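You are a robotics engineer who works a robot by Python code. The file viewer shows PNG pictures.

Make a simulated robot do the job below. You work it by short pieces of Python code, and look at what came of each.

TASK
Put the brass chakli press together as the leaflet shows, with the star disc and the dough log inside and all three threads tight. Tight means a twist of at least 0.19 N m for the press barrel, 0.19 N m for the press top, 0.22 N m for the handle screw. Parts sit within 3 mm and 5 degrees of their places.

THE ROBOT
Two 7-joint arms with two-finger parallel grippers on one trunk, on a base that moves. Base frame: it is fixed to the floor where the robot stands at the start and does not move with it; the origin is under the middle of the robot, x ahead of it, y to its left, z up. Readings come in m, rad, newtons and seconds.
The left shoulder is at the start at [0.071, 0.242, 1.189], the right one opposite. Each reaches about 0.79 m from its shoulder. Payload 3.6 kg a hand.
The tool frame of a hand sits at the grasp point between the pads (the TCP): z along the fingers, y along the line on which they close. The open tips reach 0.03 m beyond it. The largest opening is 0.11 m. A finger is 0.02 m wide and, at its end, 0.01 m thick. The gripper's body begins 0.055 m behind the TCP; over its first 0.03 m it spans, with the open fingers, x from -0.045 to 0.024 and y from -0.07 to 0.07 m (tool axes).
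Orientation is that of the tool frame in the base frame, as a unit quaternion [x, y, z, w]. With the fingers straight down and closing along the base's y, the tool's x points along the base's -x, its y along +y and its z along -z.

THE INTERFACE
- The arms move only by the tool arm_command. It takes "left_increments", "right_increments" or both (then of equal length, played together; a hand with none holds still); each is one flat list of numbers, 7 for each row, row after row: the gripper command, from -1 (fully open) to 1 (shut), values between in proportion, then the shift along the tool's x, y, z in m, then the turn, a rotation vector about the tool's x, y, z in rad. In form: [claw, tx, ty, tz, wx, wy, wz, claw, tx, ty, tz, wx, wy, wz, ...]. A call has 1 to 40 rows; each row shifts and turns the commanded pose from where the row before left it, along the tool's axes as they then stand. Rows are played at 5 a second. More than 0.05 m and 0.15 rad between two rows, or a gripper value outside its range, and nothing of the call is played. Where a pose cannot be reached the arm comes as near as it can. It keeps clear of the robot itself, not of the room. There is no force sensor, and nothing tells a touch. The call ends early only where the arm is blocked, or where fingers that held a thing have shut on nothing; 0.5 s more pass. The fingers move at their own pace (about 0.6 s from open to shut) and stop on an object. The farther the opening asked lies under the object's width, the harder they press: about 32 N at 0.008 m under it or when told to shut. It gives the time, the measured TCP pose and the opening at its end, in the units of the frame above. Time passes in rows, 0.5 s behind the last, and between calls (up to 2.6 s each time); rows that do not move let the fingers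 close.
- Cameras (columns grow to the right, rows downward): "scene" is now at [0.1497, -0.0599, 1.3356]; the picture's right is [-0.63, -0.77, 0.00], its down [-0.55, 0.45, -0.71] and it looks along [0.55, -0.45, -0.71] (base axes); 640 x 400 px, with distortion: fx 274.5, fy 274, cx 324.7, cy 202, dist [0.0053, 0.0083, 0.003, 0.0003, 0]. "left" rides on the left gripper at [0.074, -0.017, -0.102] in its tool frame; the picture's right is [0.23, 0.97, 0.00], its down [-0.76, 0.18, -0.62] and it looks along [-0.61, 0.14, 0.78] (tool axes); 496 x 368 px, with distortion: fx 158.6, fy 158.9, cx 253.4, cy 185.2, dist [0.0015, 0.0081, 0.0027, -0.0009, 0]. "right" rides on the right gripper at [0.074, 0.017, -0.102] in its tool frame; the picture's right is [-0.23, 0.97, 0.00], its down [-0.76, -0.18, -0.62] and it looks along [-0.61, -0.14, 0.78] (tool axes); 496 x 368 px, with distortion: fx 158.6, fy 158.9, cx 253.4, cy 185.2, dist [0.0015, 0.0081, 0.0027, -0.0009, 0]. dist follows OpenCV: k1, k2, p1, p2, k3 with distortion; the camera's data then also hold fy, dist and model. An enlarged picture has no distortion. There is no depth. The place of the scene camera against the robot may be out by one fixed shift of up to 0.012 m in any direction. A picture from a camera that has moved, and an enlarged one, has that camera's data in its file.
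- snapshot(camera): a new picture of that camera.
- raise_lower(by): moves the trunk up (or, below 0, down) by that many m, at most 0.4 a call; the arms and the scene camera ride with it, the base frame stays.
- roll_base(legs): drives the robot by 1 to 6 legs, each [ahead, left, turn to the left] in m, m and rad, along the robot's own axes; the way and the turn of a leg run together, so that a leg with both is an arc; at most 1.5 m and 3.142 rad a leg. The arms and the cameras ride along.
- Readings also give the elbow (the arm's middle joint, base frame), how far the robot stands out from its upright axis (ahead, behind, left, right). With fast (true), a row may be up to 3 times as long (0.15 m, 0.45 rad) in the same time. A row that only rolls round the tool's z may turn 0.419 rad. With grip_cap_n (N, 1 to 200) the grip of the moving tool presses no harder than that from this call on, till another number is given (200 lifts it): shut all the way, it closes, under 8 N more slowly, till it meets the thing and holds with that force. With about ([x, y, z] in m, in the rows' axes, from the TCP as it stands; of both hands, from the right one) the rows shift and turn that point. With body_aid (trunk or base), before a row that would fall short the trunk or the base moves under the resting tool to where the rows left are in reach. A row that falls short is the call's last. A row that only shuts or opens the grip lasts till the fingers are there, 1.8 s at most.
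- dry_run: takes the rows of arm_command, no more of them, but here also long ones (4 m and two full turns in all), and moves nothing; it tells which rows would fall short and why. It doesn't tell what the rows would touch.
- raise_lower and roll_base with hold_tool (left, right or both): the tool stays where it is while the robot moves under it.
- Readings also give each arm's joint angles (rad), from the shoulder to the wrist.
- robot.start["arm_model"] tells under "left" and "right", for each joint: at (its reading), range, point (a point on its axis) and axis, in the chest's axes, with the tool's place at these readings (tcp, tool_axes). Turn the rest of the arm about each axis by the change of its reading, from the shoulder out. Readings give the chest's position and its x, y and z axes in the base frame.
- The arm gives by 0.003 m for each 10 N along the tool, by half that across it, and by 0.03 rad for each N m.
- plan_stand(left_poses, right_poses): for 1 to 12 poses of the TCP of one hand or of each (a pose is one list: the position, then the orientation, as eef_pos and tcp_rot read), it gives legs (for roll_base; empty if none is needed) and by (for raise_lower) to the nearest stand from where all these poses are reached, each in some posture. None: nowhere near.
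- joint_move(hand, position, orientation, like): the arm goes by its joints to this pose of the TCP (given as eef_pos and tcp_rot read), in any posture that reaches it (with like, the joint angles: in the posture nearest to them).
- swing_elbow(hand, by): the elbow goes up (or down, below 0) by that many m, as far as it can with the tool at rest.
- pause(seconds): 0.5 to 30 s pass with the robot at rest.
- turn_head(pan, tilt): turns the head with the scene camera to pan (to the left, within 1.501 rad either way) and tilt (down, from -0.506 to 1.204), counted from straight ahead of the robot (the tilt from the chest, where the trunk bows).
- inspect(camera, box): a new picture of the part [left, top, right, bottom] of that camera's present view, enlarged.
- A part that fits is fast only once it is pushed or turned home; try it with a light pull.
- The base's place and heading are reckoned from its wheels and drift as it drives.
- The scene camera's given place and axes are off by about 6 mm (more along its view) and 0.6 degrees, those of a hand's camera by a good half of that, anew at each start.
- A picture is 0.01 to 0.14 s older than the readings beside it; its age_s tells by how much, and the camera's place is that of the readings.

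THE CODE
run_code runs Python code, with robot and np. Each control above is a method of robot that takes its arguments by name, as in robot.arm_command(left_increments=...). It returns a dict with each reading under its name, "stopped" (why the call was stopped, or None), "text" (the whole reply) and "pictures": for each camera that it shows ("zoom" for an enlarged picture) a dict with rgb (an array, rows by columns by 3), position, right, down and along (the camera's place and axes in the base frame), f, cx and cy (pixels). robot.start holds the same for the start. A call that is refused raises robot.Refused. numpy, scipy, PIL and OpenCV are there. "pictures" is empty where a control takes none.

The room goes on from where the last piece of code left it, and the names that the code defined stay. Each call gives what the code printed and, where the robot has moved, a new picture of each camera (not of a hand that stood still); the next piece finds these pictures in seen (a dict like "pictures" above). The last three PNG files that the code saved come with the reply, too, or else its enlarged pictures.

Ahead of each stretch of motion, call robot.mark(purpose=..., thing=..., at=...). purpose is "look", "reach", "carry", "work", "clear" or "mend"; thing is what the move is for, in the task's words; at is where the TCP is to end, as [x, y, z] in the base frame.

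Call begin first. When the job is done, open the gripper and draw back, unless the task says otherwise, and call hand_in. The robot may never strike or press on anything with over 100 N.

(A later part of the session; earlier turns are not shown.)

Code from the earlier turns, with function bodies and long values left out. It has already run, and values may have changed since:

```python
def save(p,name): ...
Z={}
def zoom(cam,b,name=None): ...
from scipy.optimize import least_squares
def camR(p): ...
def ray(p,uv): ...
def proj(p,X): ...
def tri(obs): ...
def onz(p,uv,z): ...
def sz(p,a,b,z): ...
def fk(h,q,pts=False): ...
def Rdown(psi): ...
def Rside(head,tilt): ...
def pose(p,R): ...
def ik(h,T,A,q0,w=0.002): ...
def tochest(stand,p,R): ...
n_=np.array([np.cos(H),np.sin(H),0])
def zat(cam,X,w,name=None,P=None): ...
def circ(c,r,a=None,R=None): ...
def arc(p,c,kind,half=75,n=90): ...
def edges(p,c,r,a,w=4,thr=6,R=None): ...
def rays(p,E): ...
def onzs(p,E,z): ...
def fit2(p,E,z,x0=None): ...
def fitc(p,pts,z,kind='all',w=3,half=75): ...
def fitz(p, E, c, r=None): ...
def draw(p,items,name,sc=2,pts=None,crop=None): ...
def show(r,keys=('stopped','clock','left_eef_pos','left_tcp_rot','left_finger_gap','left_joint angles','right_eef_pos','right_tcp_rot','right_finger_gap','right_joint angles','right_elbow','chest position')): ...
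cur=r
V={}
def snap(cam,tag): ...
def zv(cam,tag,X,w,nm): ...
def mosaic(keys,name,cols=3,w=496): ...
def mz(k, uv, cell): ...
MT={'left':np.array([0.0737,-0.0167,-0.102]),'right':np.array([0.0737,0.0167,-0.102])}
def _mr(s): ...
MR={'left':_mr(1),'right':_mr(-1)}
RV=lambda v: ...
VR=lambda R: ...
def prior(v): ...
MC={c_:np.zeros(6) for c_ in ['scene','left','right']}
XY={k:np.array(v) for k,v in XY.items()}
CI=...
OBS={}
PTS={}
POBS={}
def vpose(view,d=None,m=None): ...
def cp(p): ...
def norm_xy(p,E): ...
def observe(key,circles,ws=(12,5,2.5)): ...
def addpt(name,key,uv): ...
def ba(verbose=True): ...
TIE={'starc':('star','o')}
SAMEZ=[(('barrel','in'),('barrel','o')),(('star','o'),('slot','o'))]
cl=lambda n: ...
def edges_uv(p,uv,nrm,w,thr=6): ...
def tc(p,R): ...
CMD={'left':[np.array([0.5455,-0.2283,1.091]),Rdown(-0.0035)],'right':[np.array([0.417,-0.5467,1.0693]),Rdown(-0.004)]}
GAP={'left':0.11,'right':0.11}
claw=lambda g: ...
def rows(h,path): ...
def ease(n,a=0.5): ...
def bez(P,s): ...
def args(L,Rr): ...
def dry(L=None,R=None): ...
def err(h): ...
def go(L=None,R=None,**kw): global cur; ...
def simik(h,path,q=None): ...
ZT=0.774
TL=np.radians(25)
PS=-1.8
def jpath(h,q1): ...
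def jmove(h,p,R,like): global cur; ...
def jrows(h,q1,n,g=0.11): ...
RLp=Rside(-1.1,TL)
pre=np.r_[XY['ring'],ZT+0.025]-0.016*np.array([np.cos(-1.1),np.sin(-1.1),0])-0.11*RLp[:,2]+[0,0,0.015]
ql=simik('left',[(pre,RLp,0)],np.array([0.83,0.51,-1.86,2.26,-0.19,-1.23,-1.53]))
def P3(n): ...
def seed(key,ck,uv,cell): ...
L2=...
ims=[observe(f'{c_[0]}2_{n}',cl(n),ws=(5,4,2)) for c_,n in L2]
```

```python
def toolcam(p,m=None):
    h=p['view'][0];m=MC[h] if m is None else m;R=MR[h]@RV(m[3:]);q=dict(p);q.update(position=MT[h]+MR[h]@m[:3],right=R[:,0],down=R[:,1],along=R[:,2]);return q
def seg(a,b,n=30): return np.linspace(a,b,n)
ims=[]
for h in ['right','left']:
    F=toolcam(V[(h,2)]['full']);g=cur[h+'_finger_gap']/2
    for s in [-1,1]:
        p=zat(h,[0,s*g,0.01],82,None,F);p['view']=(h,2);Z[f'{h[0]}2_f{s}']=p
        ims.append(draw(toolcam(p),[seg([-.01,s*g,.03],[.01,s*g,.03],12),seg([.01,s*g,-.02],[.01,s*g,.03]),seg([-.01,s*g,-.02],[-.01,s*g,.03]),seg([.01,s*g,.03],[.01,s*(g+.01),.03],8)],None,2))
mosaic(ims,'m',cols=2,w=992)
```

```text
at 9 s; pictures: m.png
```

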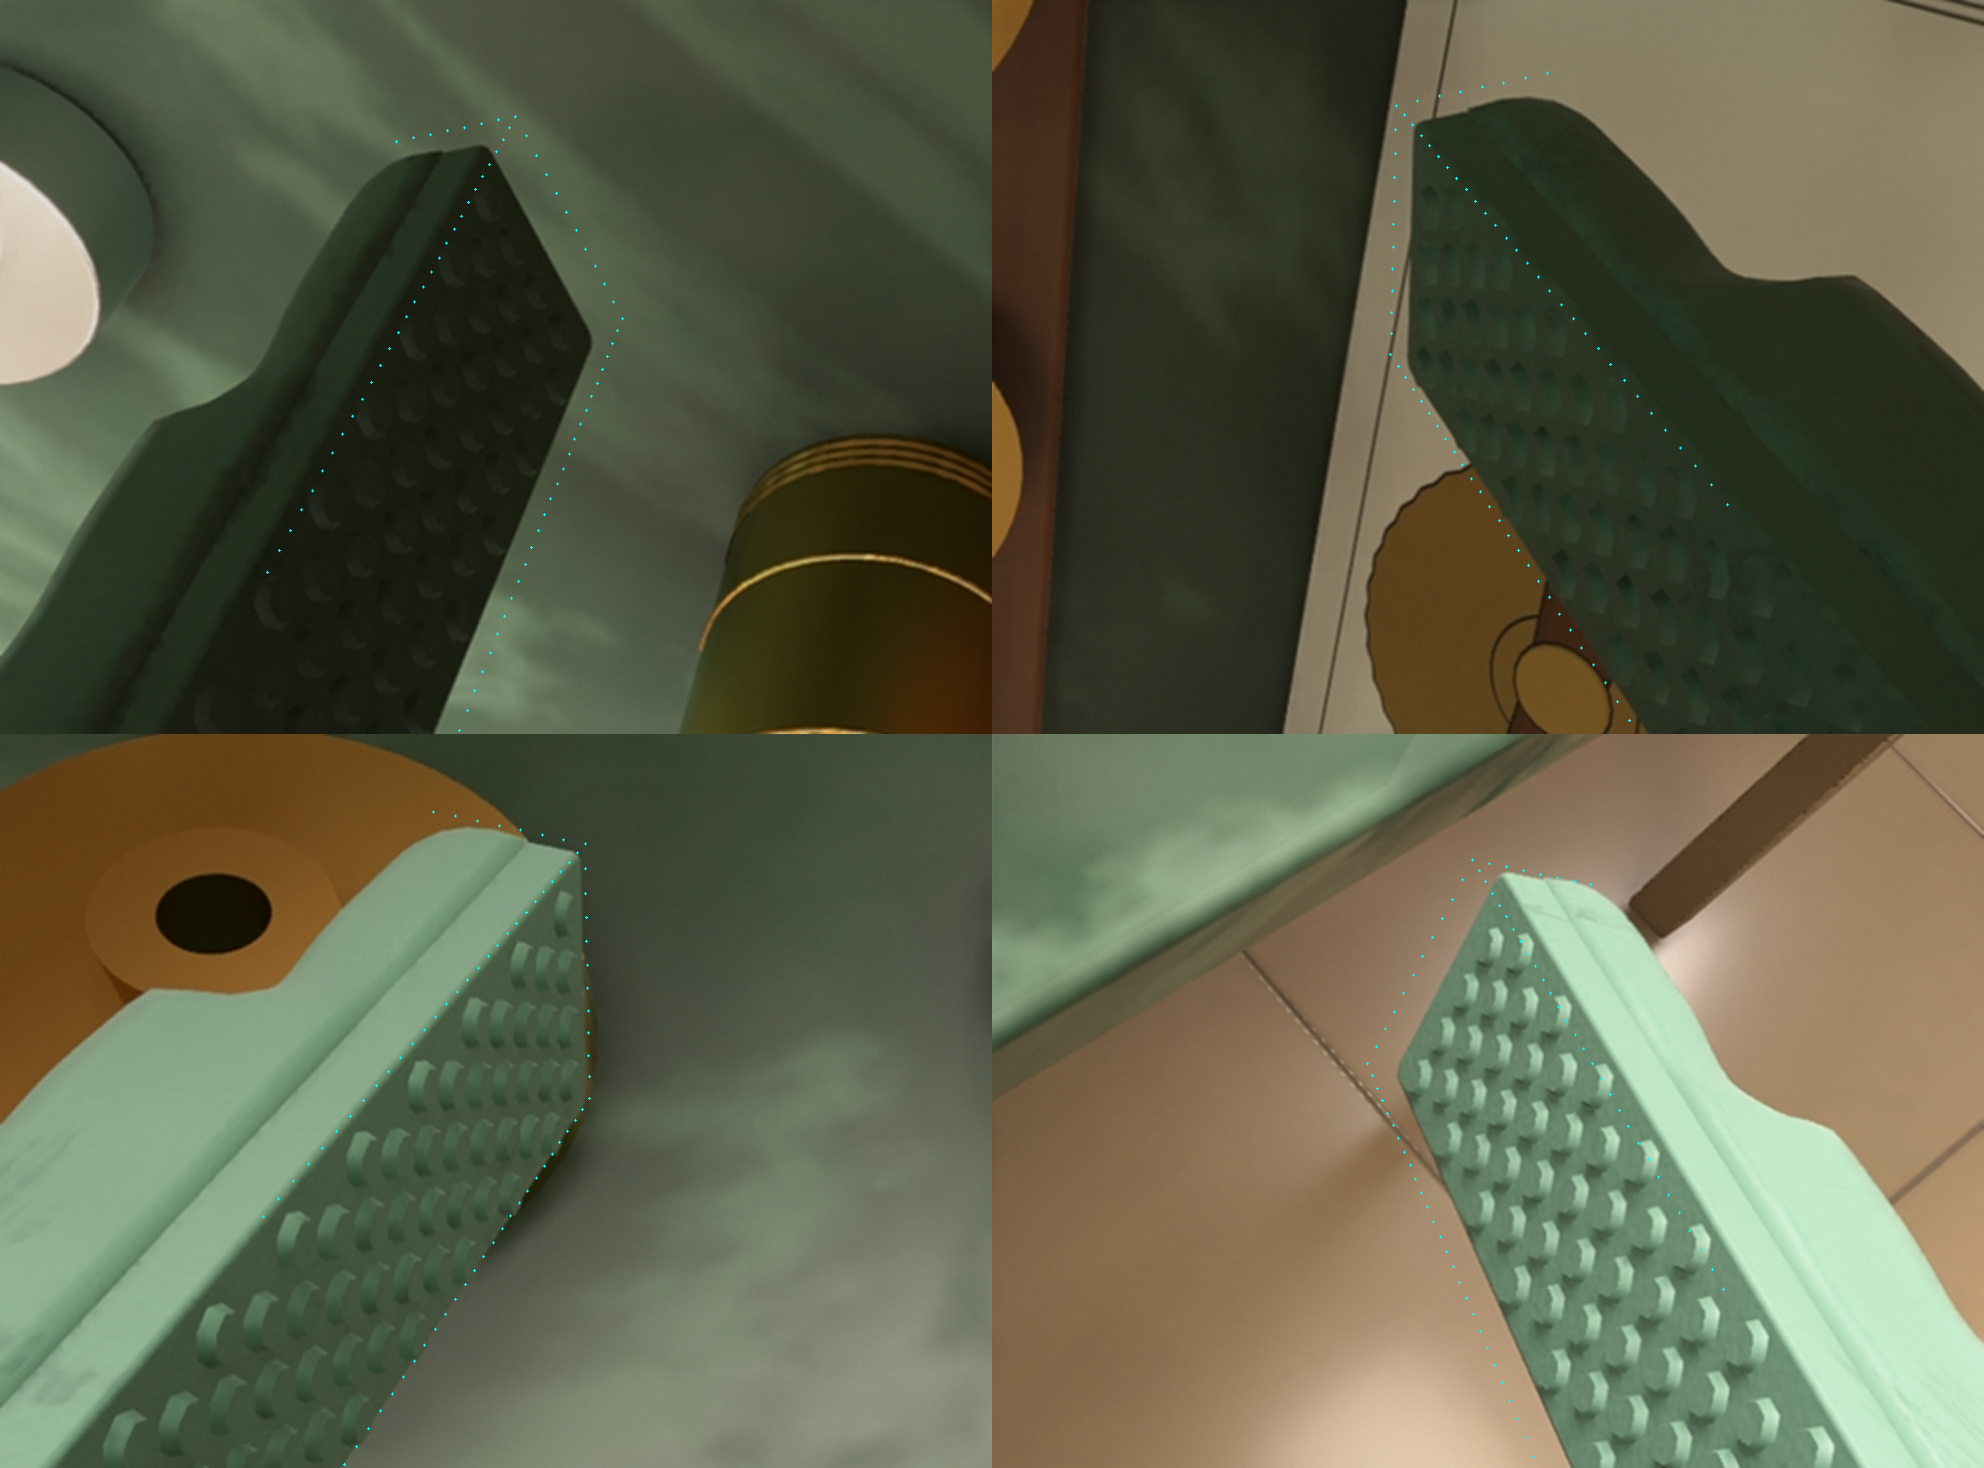

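```python
FOB=[]
def addf(key,s,g,cp_,cm_):
    p=toolcam(Z[key])
    for sx,uv in ((1,cp_),(-1,cm_)):
        if uv is None: continue
        uv=((uv[0]+.5)/2-.5,(uv[1]+.5)*369/734-.5);N=norm_xy(p,[uv])[0];FOB.append((p['view'][0],sx,s,g,N/np.linalg.norm(N)))
addf('r2_f-1',-1,.055,(489,144),(594,340));addf('r2_f1',1,.055,(422,122),(416,368));addf('l2_f-1',-1,.055,(579,118),(587,366));addf('l2_f1',1,.055,(509,137),(405,341))
FP=np.array([0.01,0.0008,0.03])
RPRI={('barrel','in'):0.025,('barrel','o'):0.03,('ring','hole'):0.02}
def ba(verbose=True,only=None):
    global FP
    views=sorted({k[0] for k in OBS}|{k[0] for k in POBS},key=str);cks=sorted({k[1] for k in OBS});parts=sorted({c[0] for c in cks});cams=list(MC);pn=sorted({k[1] for k in POBS})
    idx={};x=[]
    def add(k,v): idx[k]=slice(len(x),len(x)+len(v));x.extend(v)
    for v in views: vpose(v);add(('v',v),V[v]['d'])
    for c in cams: add(('m',c),MC[c])
    for c in parts: add(('p',c),XY[c])
    for c in cks: add(('c',c),CI[c][:2])
    for c in pn: add(('q',c),PTS[c])
    add('FP',FP)
    def f(x):
        out=[];P={}
        for v in views:
            d=x[idx[('v',v)]];P[v]=vpose(v,d,x[idx[('m',v[0])]]);out.append(d/np.array([5e-4]*3+[1.5e-3]*3)/V[v].get('loose',1))
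        for c in cams: out.append(x[idx[('m',c)]]/(np.array([.01]*3+[.008]*3) if c=='scene' else np.array([.003,.003,.005]+[.005]*3)))
        for (v,ck),N in OBS.items():
            N=N[::max(1,len(N)//30)];t,R=P[v];z,r=x[idx[('c',ck)]];D=N@R.T;X=t+D*((z-t[2])/D[:,2])[:,None];xy=x[idx[('p',ck[0])]]
            dist=np.linalg.norm(np.r_[xy,z]-t);rad=X[:,:2]-xy;rn=np.linalg.norm(rad,axis=1);e=rn-r
            k=((rad/rn[:,None])*D[:,:2]).sum(1)/D[:,2];e=e/np.sqrt(1+k*k)
            if CI[ck][2]=='all': e=e-0.5*e.mean()
            out.append(e/((2e-5+1e-4*dist)*np.sqrt(len(e))*(3 if ck[0]=='piston' else 1)))
        for (v,nm),N in POBS.items():
            t,R=P[v];c=(x[idx[('q',nm)]]-t)@R;out.append((c/np.linalg.norm(c)-N/np.linalg.norm(N))/8e-4)
        for nm in pn:
            if nm in TIE and ('c',TIE[nm]) in idx: out.append((x[idx[('q',nm)]]-np.r_[x[idx[('p',TIE[nm][0])]],x[idx[('c',TIE[nm])]][0]])/5e-5)
        for a,b in SAMEZ:
            if ('c',a) in idx and ('c',b) in idx: out.append([(x[idx[('c',a)]][0]-x[idx[('c',b)]][0])/5e-5])
        for a,b in RPRI.items():
            if ('c',a) in idx: out.append([(x[idx[('c',a)]][1]-b)/1e-4])
        fp=x[idx['FP']];out.append((fp-[0.01,0.0008,0.03])/[0.001,0.0007,0.002])
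        for h,sx,s,g,N in FOB:
            m=x[idx[('m',h)]];c=(np.array([sx*fp[0],s*(g+fp[1]),fp[2]])-MT[h]-MR[h]@m[:3])@(MR[h]@RV(m[3:]));out.append((c/np.linalg.norm(c)-N)/1.2e-3)
        return np.concatenate(out)
    s=least_squares(f,np.array(x),x_scale=1e-3,method='lm');x=s.x;sd=np.sqrt(np.diag(np.linalg.pinv(s.jac.T@s.jac)))
    for v in views: V[v]['d']=x[idx[('v',v)]].copy()
    for c in cams: MC[c]=x[idx[('m',c)]].copy()
    for c in parts: XY[c]=x[idx[('p',c)]].copy()
    for c in cks: CI[c][:2]=list(x[idx[('c',c)]])
    for c in pn: PTS[c]=x[idx[('q',c)]].copy()
    FP=x[idx['FP']].copy()
    print('cost',round(2*s.cost,1))
    if verbose:
        for k,i in idx.items():
            if k[0]=='v' and only is not None and k[1][1]!=only: continue
            print(k,(x[i]*1e3).round(2),'sd',(sd[i]*1e3).round(1))
ba()
p=cp(Z['l2_star']);c=P3('star');print('disc bottom',fitz(p,mz('l2_star',[(1200,614.5),(1240,622),(1275,617)],5),c-[0,0,.003],CI[('star','o')][1]))
p=cp(Z['l2_ring']);c=P3('ring');print('ring bottom',fitz(p,mz('l2_ring',[(620,650),(720,686),(800,660)],4),c-[0,0,.003],0.0335),'hole bottom',fitz(p,mz('l2_ring',[(660,541),(704,528),(760,547)],4),c-[0,0,.003],0.02))
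```

```text
cost 33.7
('v', ('left', 1)) [ 0.25  0.35 -0.1   1.32 -0.24 -0.27] sd [0.4 0.4 0.4 1.2 1.2 1.1]
('v', ('left', 2)) [-0.17 -0.09 -0.08 -0.43 -0.36 -0.15] sd [0.4 0.4 0.4 1.2 1.2 1.1]
('v', ('right', 1)) [-0.06 -0.35  0.21 -0.44 -0.27  0.58] sd [0.4 0.4 0.4 1.3 1.2 1. ]
('v', ('right', 2)) [ 0.01  0.08 -0.03  0.47  0.02 -0.7 ] sd [0.4 0.4 0.4 1.2 1.3 1. ]
('v', ('scene', 1)) [-0.04  0.   -0.   -0.21 -0.07 -0.08] sd [0.5 0.5 0.5 1.5 1.5 1.5]
('m', 'scene') [ 8.78  8.48 -7.4   5.44  4.02 -0.61] sd [1.2 1.1 1.3 2.  2.1 1.8]
('m', 'left') [0.14 3.39 4.68 4.86 1.85 4.55] sd [0.2 0.5 0.9 1.3 1.3 1.1]
('m', 'right') [-1.76 -1.9   5.85  2.82 -0.61  0.95] sd [0.3 0.5 0.9 1.6 1.6 1.1]
('p', 'barrel') [ 525.11 -573.29] sd [0.4 0.4]
('p', 'piston') [ 441.37 -445.  ] sd [0.4 0.4]
('p', 'ring') [ 499.   -295.81] sd [0.4 0.4]
('p', 'slot') [ 643.14 -525.41] sd [0.4 0.5]
('p', 'star') [ 670.17 -455.26] sd [0.4 0.4]
('p', 'top') [ 578.91 -207.45] sd [0.4 0.5]
('c', ('barrel', 'in')) [859.86  24.93] sd [0.8 0.1]
('c', ('barrel', 'o')) [859.86  29.94] sd [0.8 0.1]
('c', ('piston', 'o')) [779.13  23.92] sd [0.8 0.2]
('c', ('ring', 'hole')) [764.88  19.94] sd [0.7 0.1]
('c', ('ring', 'in')) [774.9   28.66] sd [0.7 0.1]
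('c', ('slot', 'o')) [786.11  27.79] sd [0.8 0.1]
('c', ('star', 'o')) [786.11  27.82] sd [0.8 0.1]
('c', ('top', 'hole')) [783.98   5.49] sd [0.8 0.1]
('q', 'starc') [ 670.17 -455.26  786.11] sd [0.4 0.4 0.8]
FP [ 9.67  0.58 28.39] sd [0.1 0.3 0.7]
disc bottom [0.7839]
ring bottom [0.7598] hole bottom [0.7606]
at 9 s; pictures: none, as the robot has not moved
```

```python
ZT=0.760
def line(h,p1,R1=None,g=None,n=4,via=None,a=0.6,gfrac=1.0):
    p0,R0=CMD[h];g0=GAP[h];R1=R0 if R1 is None else R1;g=g0 if g is None else g;rv=VR(R0.T@R1)
    return [(bez([p0]+(via or [])+[p1],s),R0@RV(rv*s),g0+(g-g0)*min(1,(i+1)/n/gfrac)) for i,s in enumerate(ease(n,a))]
tg=np.r_[XY['star'],0.8102]
robot.mark(purpose='reach',thing='star disc',at=[float(v) for v in tg])
go(R=line('right',tg,g=0.066,n=6,via=[tg+[0,0,0.04]],gfrac=0.5))
snap('right',3);snap('left',3)
ims=[]
for c_,n,w in [('right','star',130),('right','slot',100),('right','piston',82)]:
    zv(c_,3,P3(n),w,n);ims.append(observe(f'{c_[0]}3_{n}',cl(n),ws=(10,4,2)))
zv('left',3,P3('star'),82,'star')
mosaic(ims+['l3_star'],'m',cols=2,w=600)
```

```text
t 11.0 stopped None chest [0.1908, -0.161, 1.192]
  left [0.443, -0.1948, 0.8603] err mm,mrad [ 1.4 -0.1 -0.2] [-0.9  3.9  0.4] gap 0.1103 q [1.016, 0.609, -1.913, 2.232, -0.208, -0.852, -1.618]
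  right [0.6704, -0.4545, 0.8085] err mm,mrad [ 0.2  0.8 -1.7] [ 2.5 -3.1  3.8] gap 0.0662 q [1.625, 0.702, -2.079, 1.377, -1.85, 1.176, -0.99]
r3_star ('star', 'o') shift mm [-0.08 -1.03] r 27.92 n 90 e 0.018
r3_slot ('slot', 'o') shift mm [-0.09 -1.07] r 27.86 n 12 e 0.032
r3_piston ('piston', 'o') shift mm [-0.3  -0.81] r 24.25 n 160 e 0.144
at 11 s; pictures: scene, right, m.png
```

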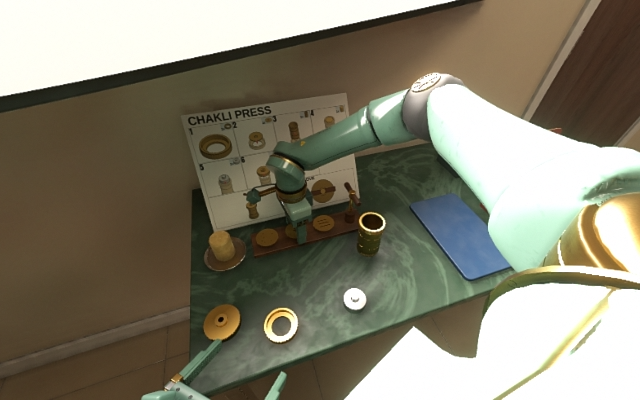

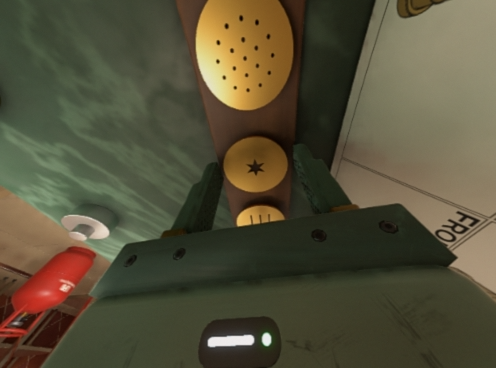

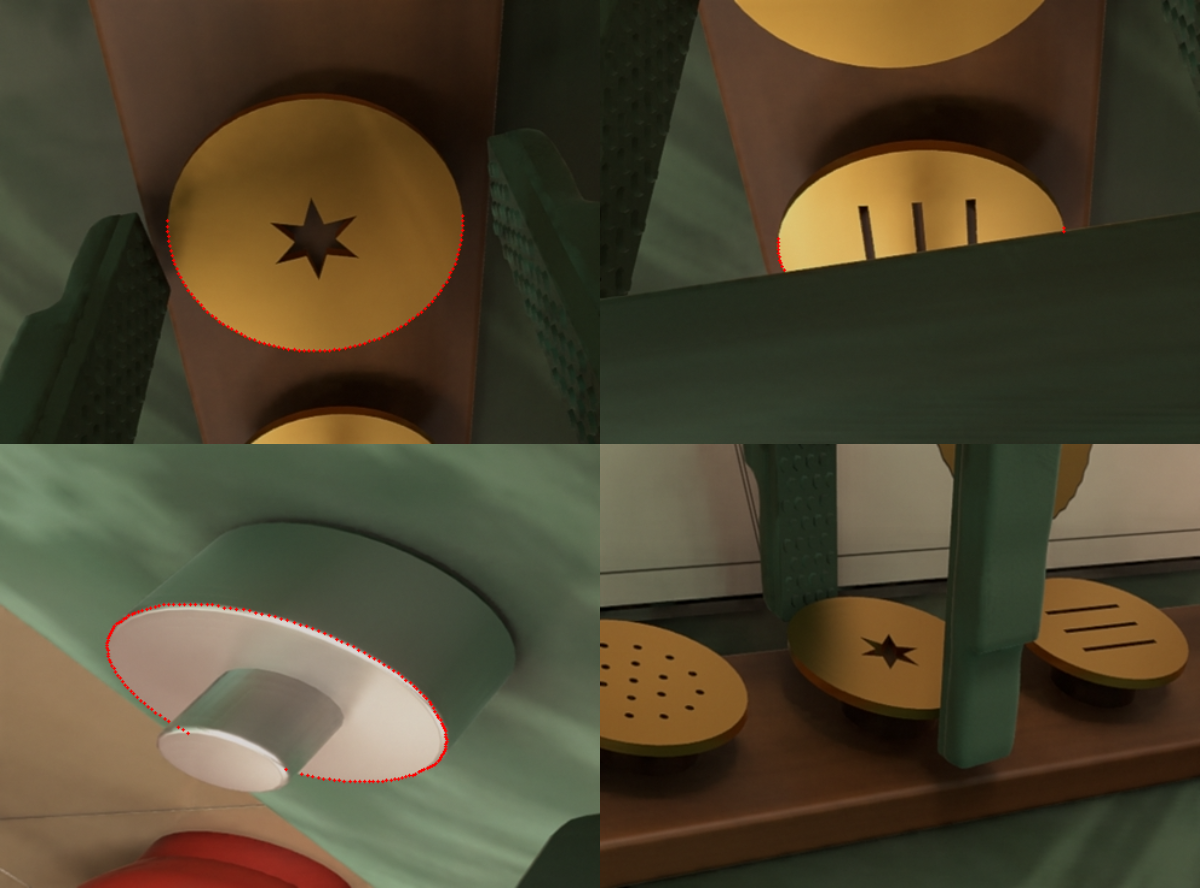

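```python
OBS.pop((('right',3),('slot','o')));OBS.pop((('right',3),('piston','o')))
k=496/600
addpt('starc','r3_star',(315*k,240*k))
p=toolcam(Z['r3_star']);g=cur['right_finger_gap']/2
for sx,s,uv in [(1,-1,(137.5,212)),(-1,-1,(171,293)),(1,1,(488,136)),(-1,1,(491,233))]:
    N=norm_xy(p,[((uv[0]+.5)*k-.5,(uv[1]+.5)*369/444-.5)])[0];FOB.append(('right',sx,s,0.033,N/np.linalg.norm(N)))
ba(only=3)
def toolpose(view):
    t,R=vpose(view);h=view[0];m=MC[h];Rt=R@(MR[h]@RV(m[3:])).T;return t-Rt@(MT[h]+MR[h]@m[:3]),Rt
t,Rt=toolpose(('right',3));print('tool',t,(t-CMD['right'][0])*1e3,VR(Rt@CMD['right'][1].T)*1e3,'disc top in tool',Rt.T@(P3('star')-t)*1e3)
p=cp(Z['r3_star']);E=edges(p,P3('star')-[0,0,.0027],CI[('star','o')][1],arc(p,P3('star'),'near',30),2.5,2);print(fitz(p,E,P3('star')-[0,0,.003],CI[('star','o')][1]))
```

```text
cost 98.2
('v', ('right', 3)) [-0.16  0.34 -0.27  0.86 -0.19 -0.2 ] sd [0.4 0.4 0.4 1.4 1.4 1.5]
('m', 'scene') [ 8.85  8.56 -7.18  5.6   3.92 -0.62] sd [1.1 1.  1.1 2.  2.1 1.8]
('m', 'left') [0.14 3.35 4.8  4.75 1.85 4.51] sd [0.2 0.4 0.7 1.3 1.2 1.1]
('m', 'right') [-1.64 -2.13  6.08  3.2  -0.65  0.65] sd [0.2 0.4 0.7 1.5 1.5 1. ]
('p', 'barrel') [ 525.22 -573.36] sd [0.3 0.4]
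('p', 'piston') [ 441.5  -445.11] sd [0.4 0.4]
('p', 'ring') [ 499.12 -295.93] sd [0.3 0.4]
('p', 'slot') [ 643.26 -525.5 ] sd [0.4 0.4]
('p', 'star') [ 670.29 -455.37] sd [0.3 0.4]
('p', 'top') [ 579.04 -207.57] sd [0.4 0.4]
('c', ('barrel', 'in')) [859.78  24.93] sd [0.7 0.1]
('c', ('barrel', 'o')) [859.78  29.94] sd [0.7 0.1]
('c', ('piston', 'o')) [779.02  23.91] sd [0.7 0.2]
('c', ('ring', 'hole')) [764.76  19.94] sd [0.6 0.1]
('c', ('ring', 'in')) [774.79  28.66] sd [0.6 0.1]
('c', ('slot', 'o')) [786.03  27.79] sd [0.7 0.1]
('c', ('star', 'o')) [786.03  27.82] sd [0.7 0.1]
('c', ('top', 'hole')) [783.84   5.49] sd [0.7 0.1]
('q', 'starc') [ 670.3  -455.35  786.02] sd [0.3 0.4 0.7]
FP [ 9.85  0.51 28.37] sd [0.1 0.2 0.6]
tool [ 0.671  -0.455   0.8084] [ 0.8499  0.2255 -1.8096] [ 2.0036 -2.5919  3.8432] disc top in tool [-0.5419 -0.6863 22.3579]
[0.784]
at 11 s; pictures: none, as the robot has not moved
```

```python
FOB=FOB[:8];POBS.pop((('right',3),'starc'));ba(False)
p1=CMD['right'][0]+CMD['right'][1]@np.array([-0.0004,-0.0006,-0.002]);R1=CMD['right'][1]
go(R=[(p1,R1,0.062),(p1,R1,0.0),(p1,R1,0.0)],grip_cap_n=15)
def held(tag,nm,c0,r,kind='far',half=100,w=130,ws=(12,4,2),cam='right'):
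    # circle on a held part, in the tool frame; its radius is known
    if (cam,tag) not in V: snap(cam,tag)
    F=toolcam(V[(cam,tag)]['full']);p=zat(cam,c0,w,None,F);p['view']=(cam,tag);Z[f'{cam[0]}{tag}_{nm}']=p;p=toolcam(p);c=np.array(c0,float)
    for ww in ws:
        E=edges(p,c,r,arc(p,c,kind,half),ww,3)
        s=least_squares(lambda x:(np.linalg.norm(onzs(p,E,x[2])[:,:2]-x[:2],axis=1)-r)*1e3,c,loss='cauchy',f_scale=0.1,x_scale=1e-3);c=s.x
    print(nm,'in tool mm',(c*1e3).round(2),'e',np.median(abs(s.fun)).round(3),len(E));return c,draw(p,[],None,1,E)
c,im=held(4,'disc',[0,0,0.0243],CI[('star','o')][1]);mosaic([im],'m',1)
```

```text
cost 35.6
t 12.7 stopped None chest [0.1906, -0.1609, 1.192]
  left [0.4429, -0.1948, 0.8603] err mm,mrad [ 1.3 -0.1 -0.2] [-0.9  3.9  0.4] gap 0.1103 q [1.014, 0.609, -1.913, 2.232, -0.209, -0.852, -1.618]
  right [0.6697, -0.455, 0.8126] err mm,mrad [0.2 0.5 0.4] [0.3 2.8 5.4] gap 0.0537 q [1.632, 0.703, -2.079, 1.382, -1.85, 1.183, -0.991]
disc in tool mm [-0.84 -0.22 25.07] e 0.024 90
at 13 s; pictures: scene, right, m.png
```

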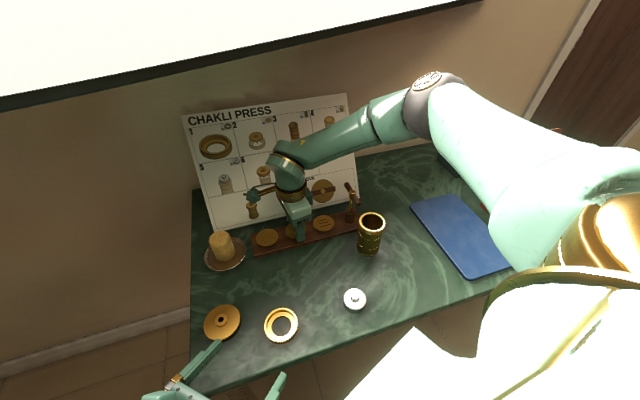

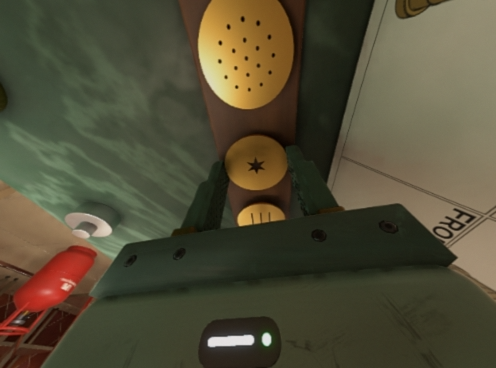

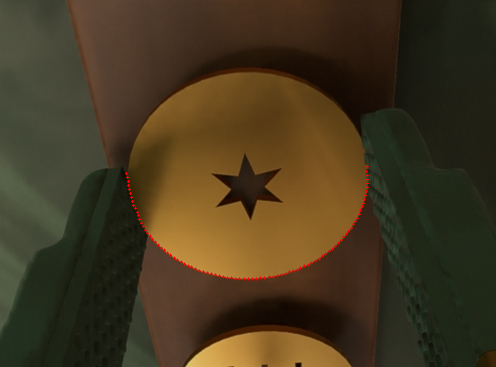

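```python
DISC=c.copy()
R1=CMD['right'][1];tg=np.r_[XY['ring'],0.815]-R1@np.r_[DISC[:2],0]
p0=CMD['right'][0]
Rp=line('right',tg,n=12,via=[p0+[0,0,0.06],tg+[0,0,0.06]],a=0.8)
if 'every row' in dry(R=Rp):
    robot.mark(purpose='carry',thing='star disc',at=[float(v) for v in tg])
    go(R=Rp)
    c,im=held(5,'disc',DISC,CI[('star','o')][1]);snap('left',5);zv('left',5,P3('ring')+[0,0,0.015],90,'ring');mosaic([im,'l5_ring'],'m',2,w=900)
```

```text
right_increments 12 max step 0.04 0.0
every row is in reach
t 15.3 stopped None chest [0.1904, -0.1603, 1.1906]
  left [0.443, -0.1948, 0.8603] err mm,mrad [ 1.4 -0.1 -0.2] [-0.9  3.9  0.4] gap 0.1103 q [1.018, 0.609, -1.913, 2.238, -0.204, -0.855, -1.618]
  right [0.4983, -0.2937, 0.8149] err mm,mrad [-1.2  1.5 -0.1] [0.  0.  5.4] gap 0.0537 q [1.621, 0.553, -2.124, 2.061, -2.318, 1.286, -0.082]
disc in tool mm [-0.95 -0.23 25.2 ] e 0.025 90
at 15 s; pictures: scene, right, m.png
```

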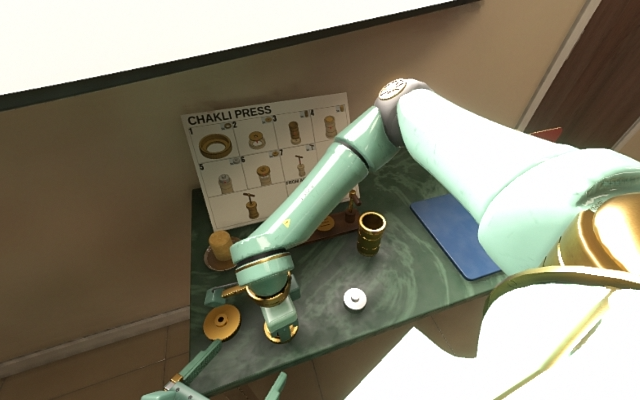

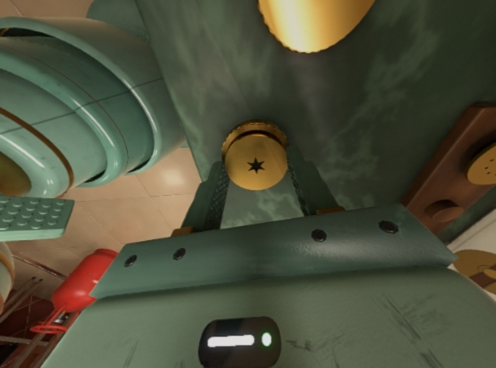

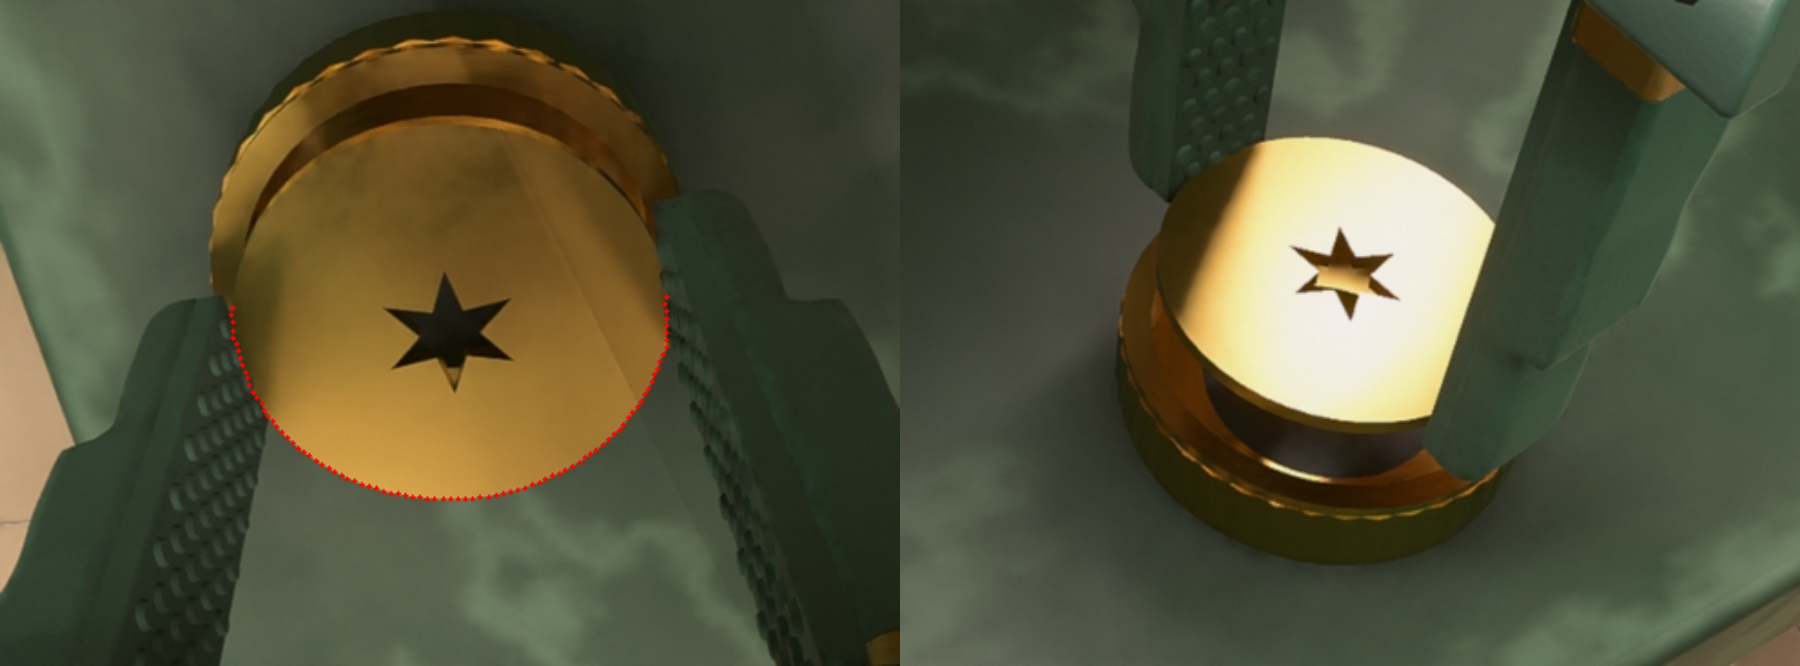

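```python
DISC=c.copy()
def fitfix(p,c0,r,a,ws=(8,4,2),freez=False,thr=3):
    c=np.array(c0,float)
    for ww in ws:
        E=edges(p,c,r,a,ww,thr)
        if freez: s=least_squares(lambda x:(np.linalg.norm(onzs(p,E,x[2])[:,:2]-x[:2],axis=1)-r)*1e3,c,loss='cauchy',f_scale=0.1,x_scale=1e-3);c=s.x
        else:
            X=onzs(p,E,c[2])[:,:2];s=least_squares(lambda x:(np.linalg.norm(X-x,axis=1)-r)*1e3,c[:2],loss='cauchy',f_scale=0.1,x_scale=1e-3);c=np.r_[s.x,c[2]]
    print('  fit mm',(c*1e3).round(2),'e',np.median(abs(s.fun)).round(3),len(E));return c,E
t,Rt=toolpose(('right',5));RT=np.r_[XY['ring'],CI[('ring','in')][0]];c0=Rt.T@(RT-t);print('pred ring in tool',c0*1e3)
p=toolcam(Z['r5_disc']);c1,E=fitfix(p,c0,CI[('ring','in')][1],arc(p,c0,'near',55),ws=(6,3,2));c2,E=fitfix(p,c1,CI[('ring','in')][1],arc(p,c0,'near',60),ws=(2,),freez=True);im1=draw(p,[],None,1,E)
q=dict(Z['l5_ring']);q['view']=('left',2);q=cp(q);d0=t+Rt@DISC;print('pred disc',d0*1e3)
d1,E=fitfix(q,d0,CI[('star','o')][1],arc(q,d0,'far',50));d2,E=fitfix(q,d1,CI[('star','o')][1],arc(q,d0,'all'),ws=(2,2),freez=True)
r1,E2=fitfix(q,RT,CI[('ring','in')][1],arc(q,d0,'near',50),ws=(2,2));print('ring',RT*1e3)
print('needed shift (right cam)',Rt@(c1-DISC)*1e3,Rt@(c2-DISC)*1e3,'(left cam)',(RT-d1)*1e3,(RT-d2)*1e3)
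mosaic([im1,draw(q,[],None,1,np.r_[E,E2])],'m',2,w=700)
```

```text
pred ring in tool [-1.0759 -0.3654 39.3114]
  fit mm [-1.88 -0.3  39.31] e 0.022 88
  fit mm [-1.83 -0.29 39.13] e 0.021 88
pred disc [ 499.2302 -295.9156  789.0683]
  fit mm [ 499.84 -295.54  789.07] e 0.022 90
  fit mm [ 499.4  -294.65  789.89] e 0.041 135
  fit mm [ 499.19 -296.13  774.96] e 0.04 84
ring [ 499.0709 -295.999   774.9563]
needed shift (right cam) [ -0.2728  -0.8838 -14.1124] [ -0.25    -0.8322 -13.9322] (left cam) [ -0.7687  -0.4573 -14.112 ] [ -0.3252  -1.3484 -14.9337]
at 15 s; pictures: m.png
```

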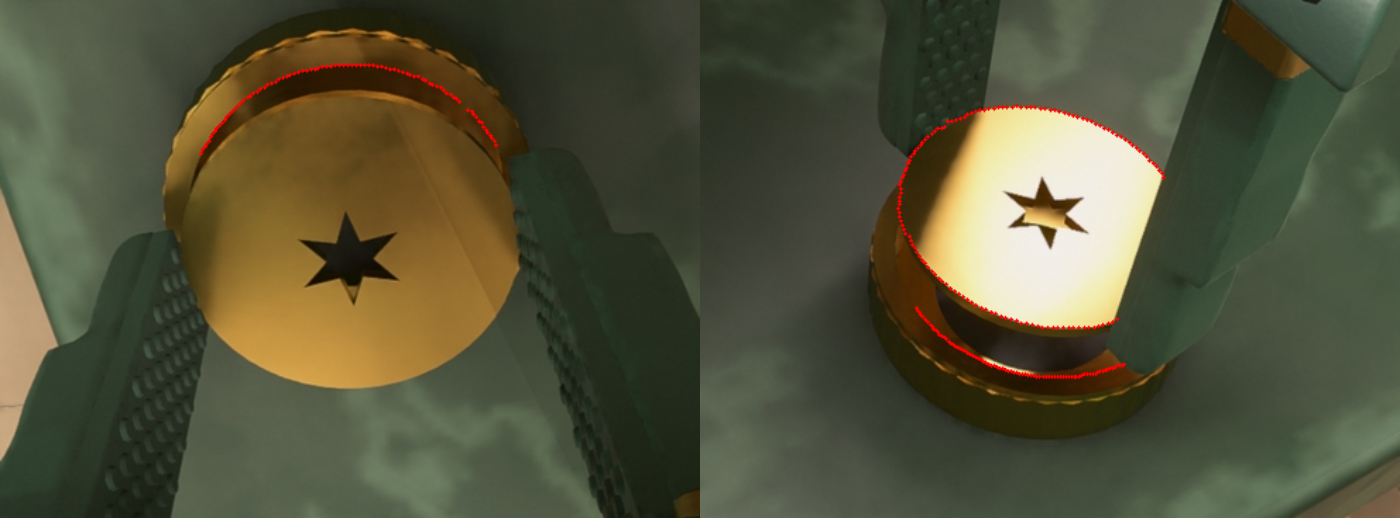

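```python
tg=CMD['right'][0]+[-0.00043,-0.00113,-0.0100]
robot.mark(purpose='carry',thing='star disc',at=[float(v) for v in tg])
go(R=line('right',tg,n=3))
c,im=held(6,'disc',DISC,CI[('star','o')][1]);snap('left',6);zv('left',6,P3('ring')+[0,0,0.01],90,'ring')
q=dict(Z['l6_ring']);q['view']=('left',2);q=cp(q);d0=RT+[0,0,0.0047]
d2,E=fitfix(q,d0,CI[('star','o')][1],arc(q,d0,'far',50),ws=(6,3))
for dz in [-0.001,0.001]: print(dz,(RT-onz(q,proj(q,d2)[0],d2[2]+dz))*1e3)
p=toolcam(Z['r6_disc']);c0=c+[0,0,0.0047];c1,E1=fitfix(p,c0,CI[('ring','in')][1],arc(p,c0,'near',55),ws=(4,3,2))
for dz in [-0.001,0.001]: print(dz,Rt@(onz(p,proj(p,c1)[0],c1[2]+dz)-c)*1e3)
mosaic([draw(p,[],None,1,E1),draw(q,[],None,1,E)],'m',2,w=900)
```

```text
t 16.2 stopped None chest [0.1903, -0.1603, 1.1906]
  left [0.4429, -0.1948, 0.8603] err mm,mrad [ 1.3 -0.1 -0.2] [-0.9  3.9  0.4] gap 0.1103 q [1.018, 0.609, -1.913, 2.238, -0.204, -0.855, -1.618]
  right [0.4994, -0.2958, 0.8059] err mm,mrad [0.4 0.6 0.9] [0.  0.  5.4] gap 0.0537 q [1.6, 0.552, -2.129, 2.04, -2.332, 1.272, -0.08]
disc in tool mm [-0.79 -0.81 23.41] e 0.178 75
  fit mm [ 499.9  -296.7   779.66] e 0.053 90
-0.001 [-1.2143  1.5908 -3.7   ]
0.001 [-0.4417 -0.1802 -5.7   ]
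  fit mm [-0.59 -1.91 28.11] e 0.201 89
-0.001 [-0.7723  0.9906 -3.6996]
0.001 [-1.2911 -0.0902 -5.7001]
at 16 s; pictures: scene, right, m.png
```

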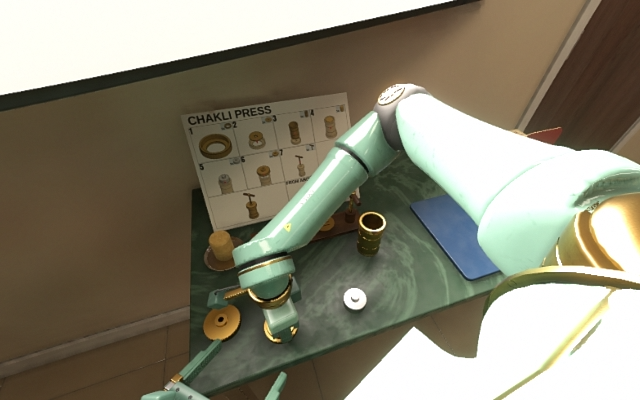

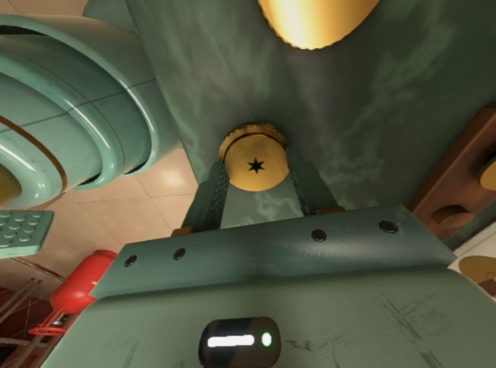

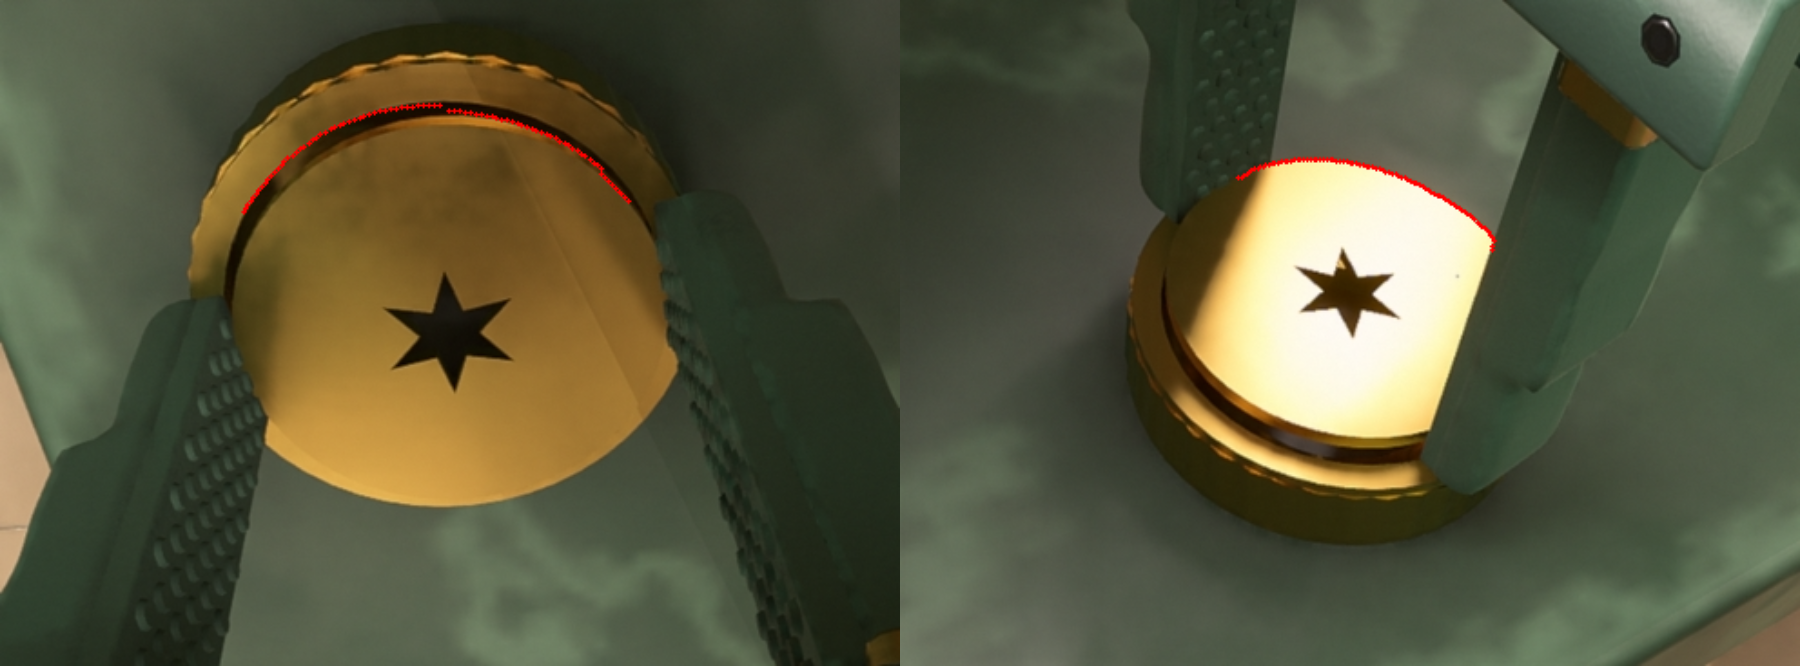

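```python
k=496/900
pts=np.array([(227,270),(262,182),(340,121),(440,101),(540,117),(610,168),(650,228)])*k
X=onzs(p,pts,0.0305)[:,:2];c0=np.r_[least_squares(lambda x:np.linalg.norm(X-x,axis=1)-CI[('ring','in')][1],[0,0]).x,0.0305]
c1,E1=fitfix(p,c0,CI[('ring','in')][1],arc(p,c0,'near',60),ws=(2,1.5))
for z in [0.029,0.030,0.031]: print(z,Rt@(onz(p,proj(p,c1)[0],z)-DISC)*1e3)
r1,E2=fitfix(q,RT,CI[('ring','in')][1],arc(q,d0,'near',50),ws=(2,2))
d2,E=fitfix(q,d2,CI[('star','o')][1],arc(q,d0,'all'),ws=(1.5,1.5))
for dz in [-0.001,0,0.001]: print(dz,(r1-onz(q,proj(q,d2)[0],d2[2]+dz))*1e3)
mosaic([draw(p,[],None,1,E1),draw(q,[],None,1,np.r_[E,E2])],'m',2,w=700)
```

```text
fit mm [-0.77 -1.05 30.5 ] e 0.04 90
0.029 [-0.3831  1.1645 -3.8001]
0.03 [-0.6313  0.6314 -4.8003]
0.031 [-0.8795  0.0982 -5.8006]
  fit mm [ 499.19 -296.24  774.96] e 0.039 76
  fit mm [ 499.89 -296.58  779.66] e 0.075 130
-0.001 [-1.0877  1.2328 -3.7   ]
0 [-0.7014  0.3479 -4.7   ]
0.001 [-0.3152 -0.537  -5.7   ]
at 16 s; pictures: m.png
```

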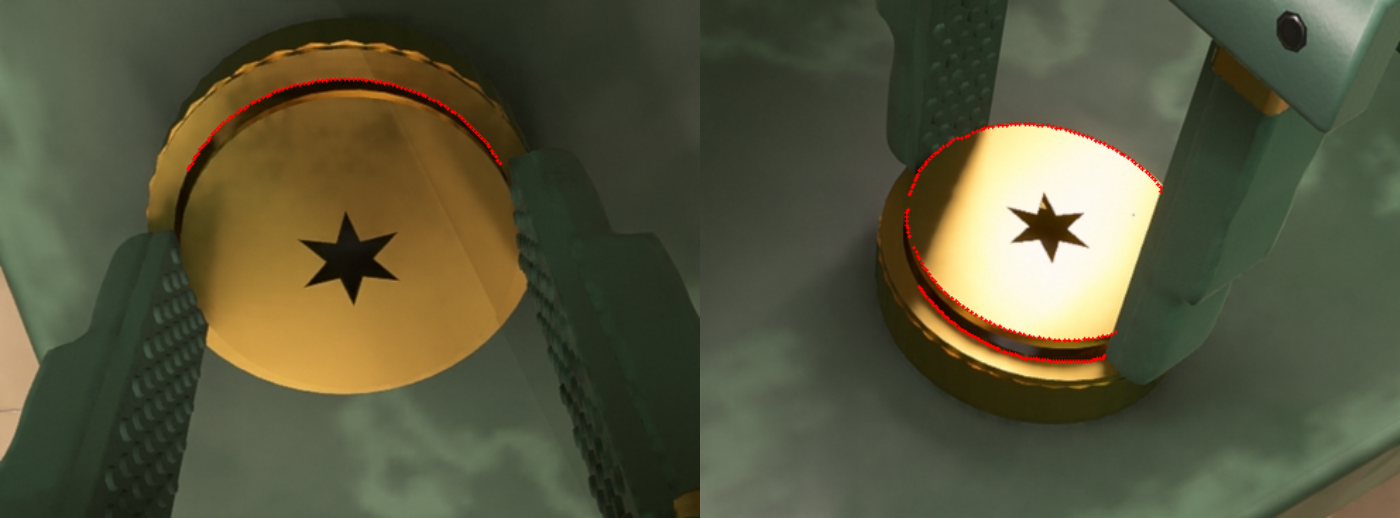

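```python
tg=CMD['right'][0]+[-0.0006,0.0005,-0.0007]
go(R=line('right',tg,n=1))
snap('right',7);F=toolcam(V[('right',7)]['full']);p=zat('right',DISC,130,None,F);p['view']=('right',7);p=toolcam(p)
snap('left',7);zv('left',7,P3('ring')+[0,0,0.01],90,'ring');q=dict(Z['l7_ring']);q['view']=('left',2);q=cp(q)
r1,E2=fitfix(q,RT,CI[('ring','in')][1],arc(q,d0,'near',50),ws=(2,2))
d2,E=fitfix(q,RT+[0,0,0.004],CI[('star','o')][1],arc(q,d0,'near',70),ws=(3,1.5))
for dz in [-0.001,0,0.001]: print(dz,(r1-onz(q,proj(q,d2)[0],d2[2]+dz))*1e3)
c0=DISC+[0,0,0.004];c1,E1=fitfix(p,c0,CI[('ring','in')][1],arc(p,c0,'near',60),ws=(2.5,1.5))
for z in [0.0282,0.0292,0.0302]: print(z,Rt@(onz(p,proj(p,c1)[0],z)-DISC)*1e3)
mosaic([draw(p,[],None,1,E1),draw(q,[],None,1,np.r_[E,E2])],'m',2,w=700)
```

```text
t 16.5 stopped None chest [0.1903, -0.1603, 1.1906]
  left [0.443, -0.1949, 0.8603] err mm,mrad [ 1.4 -0.2 -0.2] [-0.9  3.9  0.4] gap 0.1103 q [1.018, 0.609, -1.913, 2.238, -0.204, -0.855, -1.618]
  right [0.4992, -0.2955, 0.8059] err mm,mrad [0.8 0.4 1.6] [0.  0.  5.4] gap 0.0537 q [1.599, 0.55, -2.131, 2.042, -2.332, 1.272, -0.079]
  fit mm [ 499.16 -296.17  774.96] e 0.034 76
  fit mm [ 499.88 -296.75  778.96] e 0.022 67
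-0.001 [-1.1029  1.4676 -3.    ]
0 [-0.7182  0.5851 -4.    ]
0.001 [-0.3334 -0.2973 -5.    ]
  fit mm [-0.53 -0.77 29.2 ] e 0.015 90
0.0282 [-0.1872  1.0727 -3.0001]
0.0292 [-0.4355  0.5354 -4.0003]
0.0302 [-0.6837 -0.0019 -5.0006]
at 16 s; pictures: scene, m.png
```

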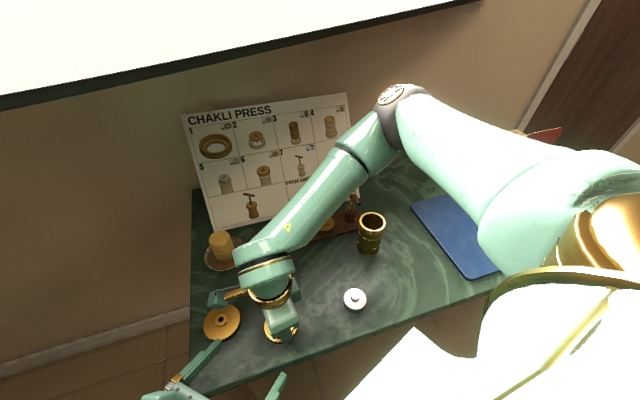

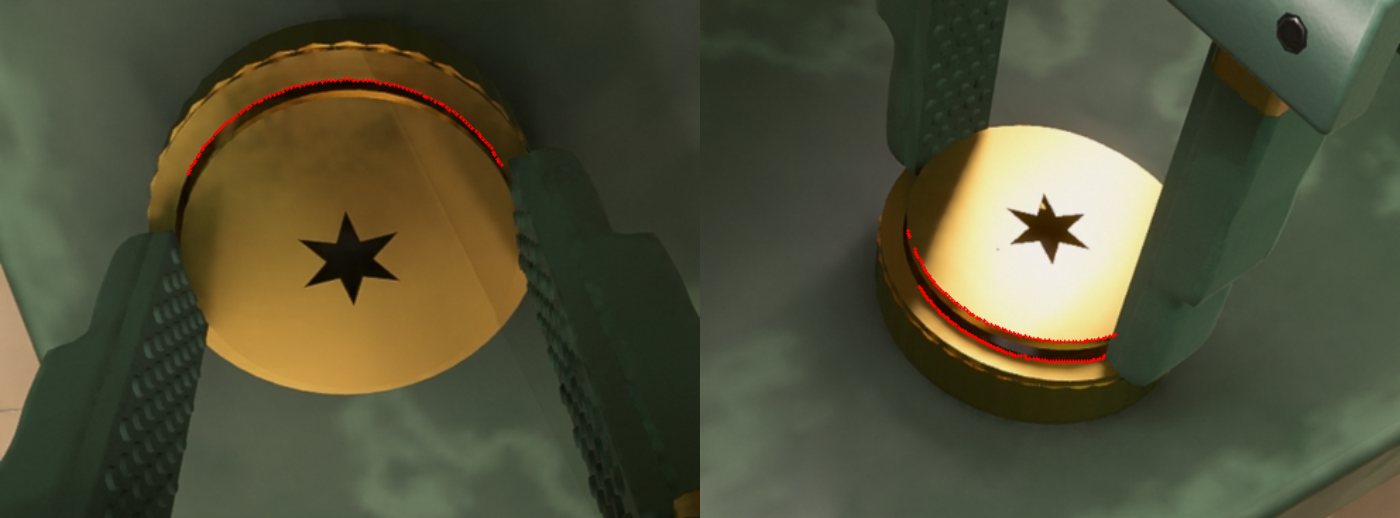

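```python
tg=CMD['right'][0]+[-0.00045,0.00025,0.0];R1=CMD['right'][1]
robot.mark(purpose='clear',thing='star disc',at=[float(v) for v in tg])
go(R=[(tg,R1,0),(tg,R1,0),(tg,R1,0.063)])
snap('right',8);zv('right',8,P3('ring'),130,'ring');snap('left',8);zv('left',8,P3('ring')+[0,0,0.01],90,'ring');mosaic(['r8_ring','l8_ring'],'m',2,w=700)
```

```text
t 17.5 stopped stopped in row 3 (right hand): the arm was blocked; the commanded pose is now the measured one chest [0.1904, -0.1602, 1.1905]
clock: 17.5
left_eef_pos: [0.443, -0.1947, 0.8603]
left_tcp_rot: [0.72, -0.44, 0.457, 0.282]
left_finger_gap: 0.1103
left_joint angles: [1.018, 0.609, -1.913, 2.238, -0.204, -0.855, -1.618]
left_elbow: [0.4137, 0.2368, 1.0086]
right_eef_pos: [0.4989, -0.2953, 0.8063]
right_tcp_rot: [0.782, 0.624, 0.0, 0.0]
right_finger_gap: 0.0632
right_joint angles: [1.6, 0.55, -2.129, 2.042, -2.332, 1.274, -0.08]
right_elbow: [0.4837, -0.5433, 1.1433]
right joints allow a turn about the tool's z of: [3.665, -3.316]
trunk travel left (down, up): [-0.304, 0.459]
robot x, y, heading: [0.1419, -0.1637, -0.002]
stands out: [0.429, 0.305, 0.467, 0.456]
chest position: [0.1904, -0.1602, 1.1905]
chest axes: [[0.9896, -0.0034, -0.144], [0.0034, 1.0, 0.0], [0.144, -0.0005, 0.9896]]
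head pan, tilt: [-0.686, 0.784]
stopped in row 3 (right hand): the arm was blocked; the commanded pose is now the measured one
  left [0.443, -0.1947, 0.8603] err mm,mrad [ 1.4 -0.  -0.2] [-0.9  3.9  0.4] gap 0.1103 q [1.018, 0.609, -1.913, 2.238, -0.204, -0.855, -1.618]
  right [0.4989, -0.2953, 0.8063] err mm,mrad [0.9 0.3 2. ] [0.  0.  5.4] gap 0.0632 q [1.6, 0.55, -2.129, 2.042, -2.332, 1.274, -0.08]
at 18 s; pictures: scene, right, m.png
```

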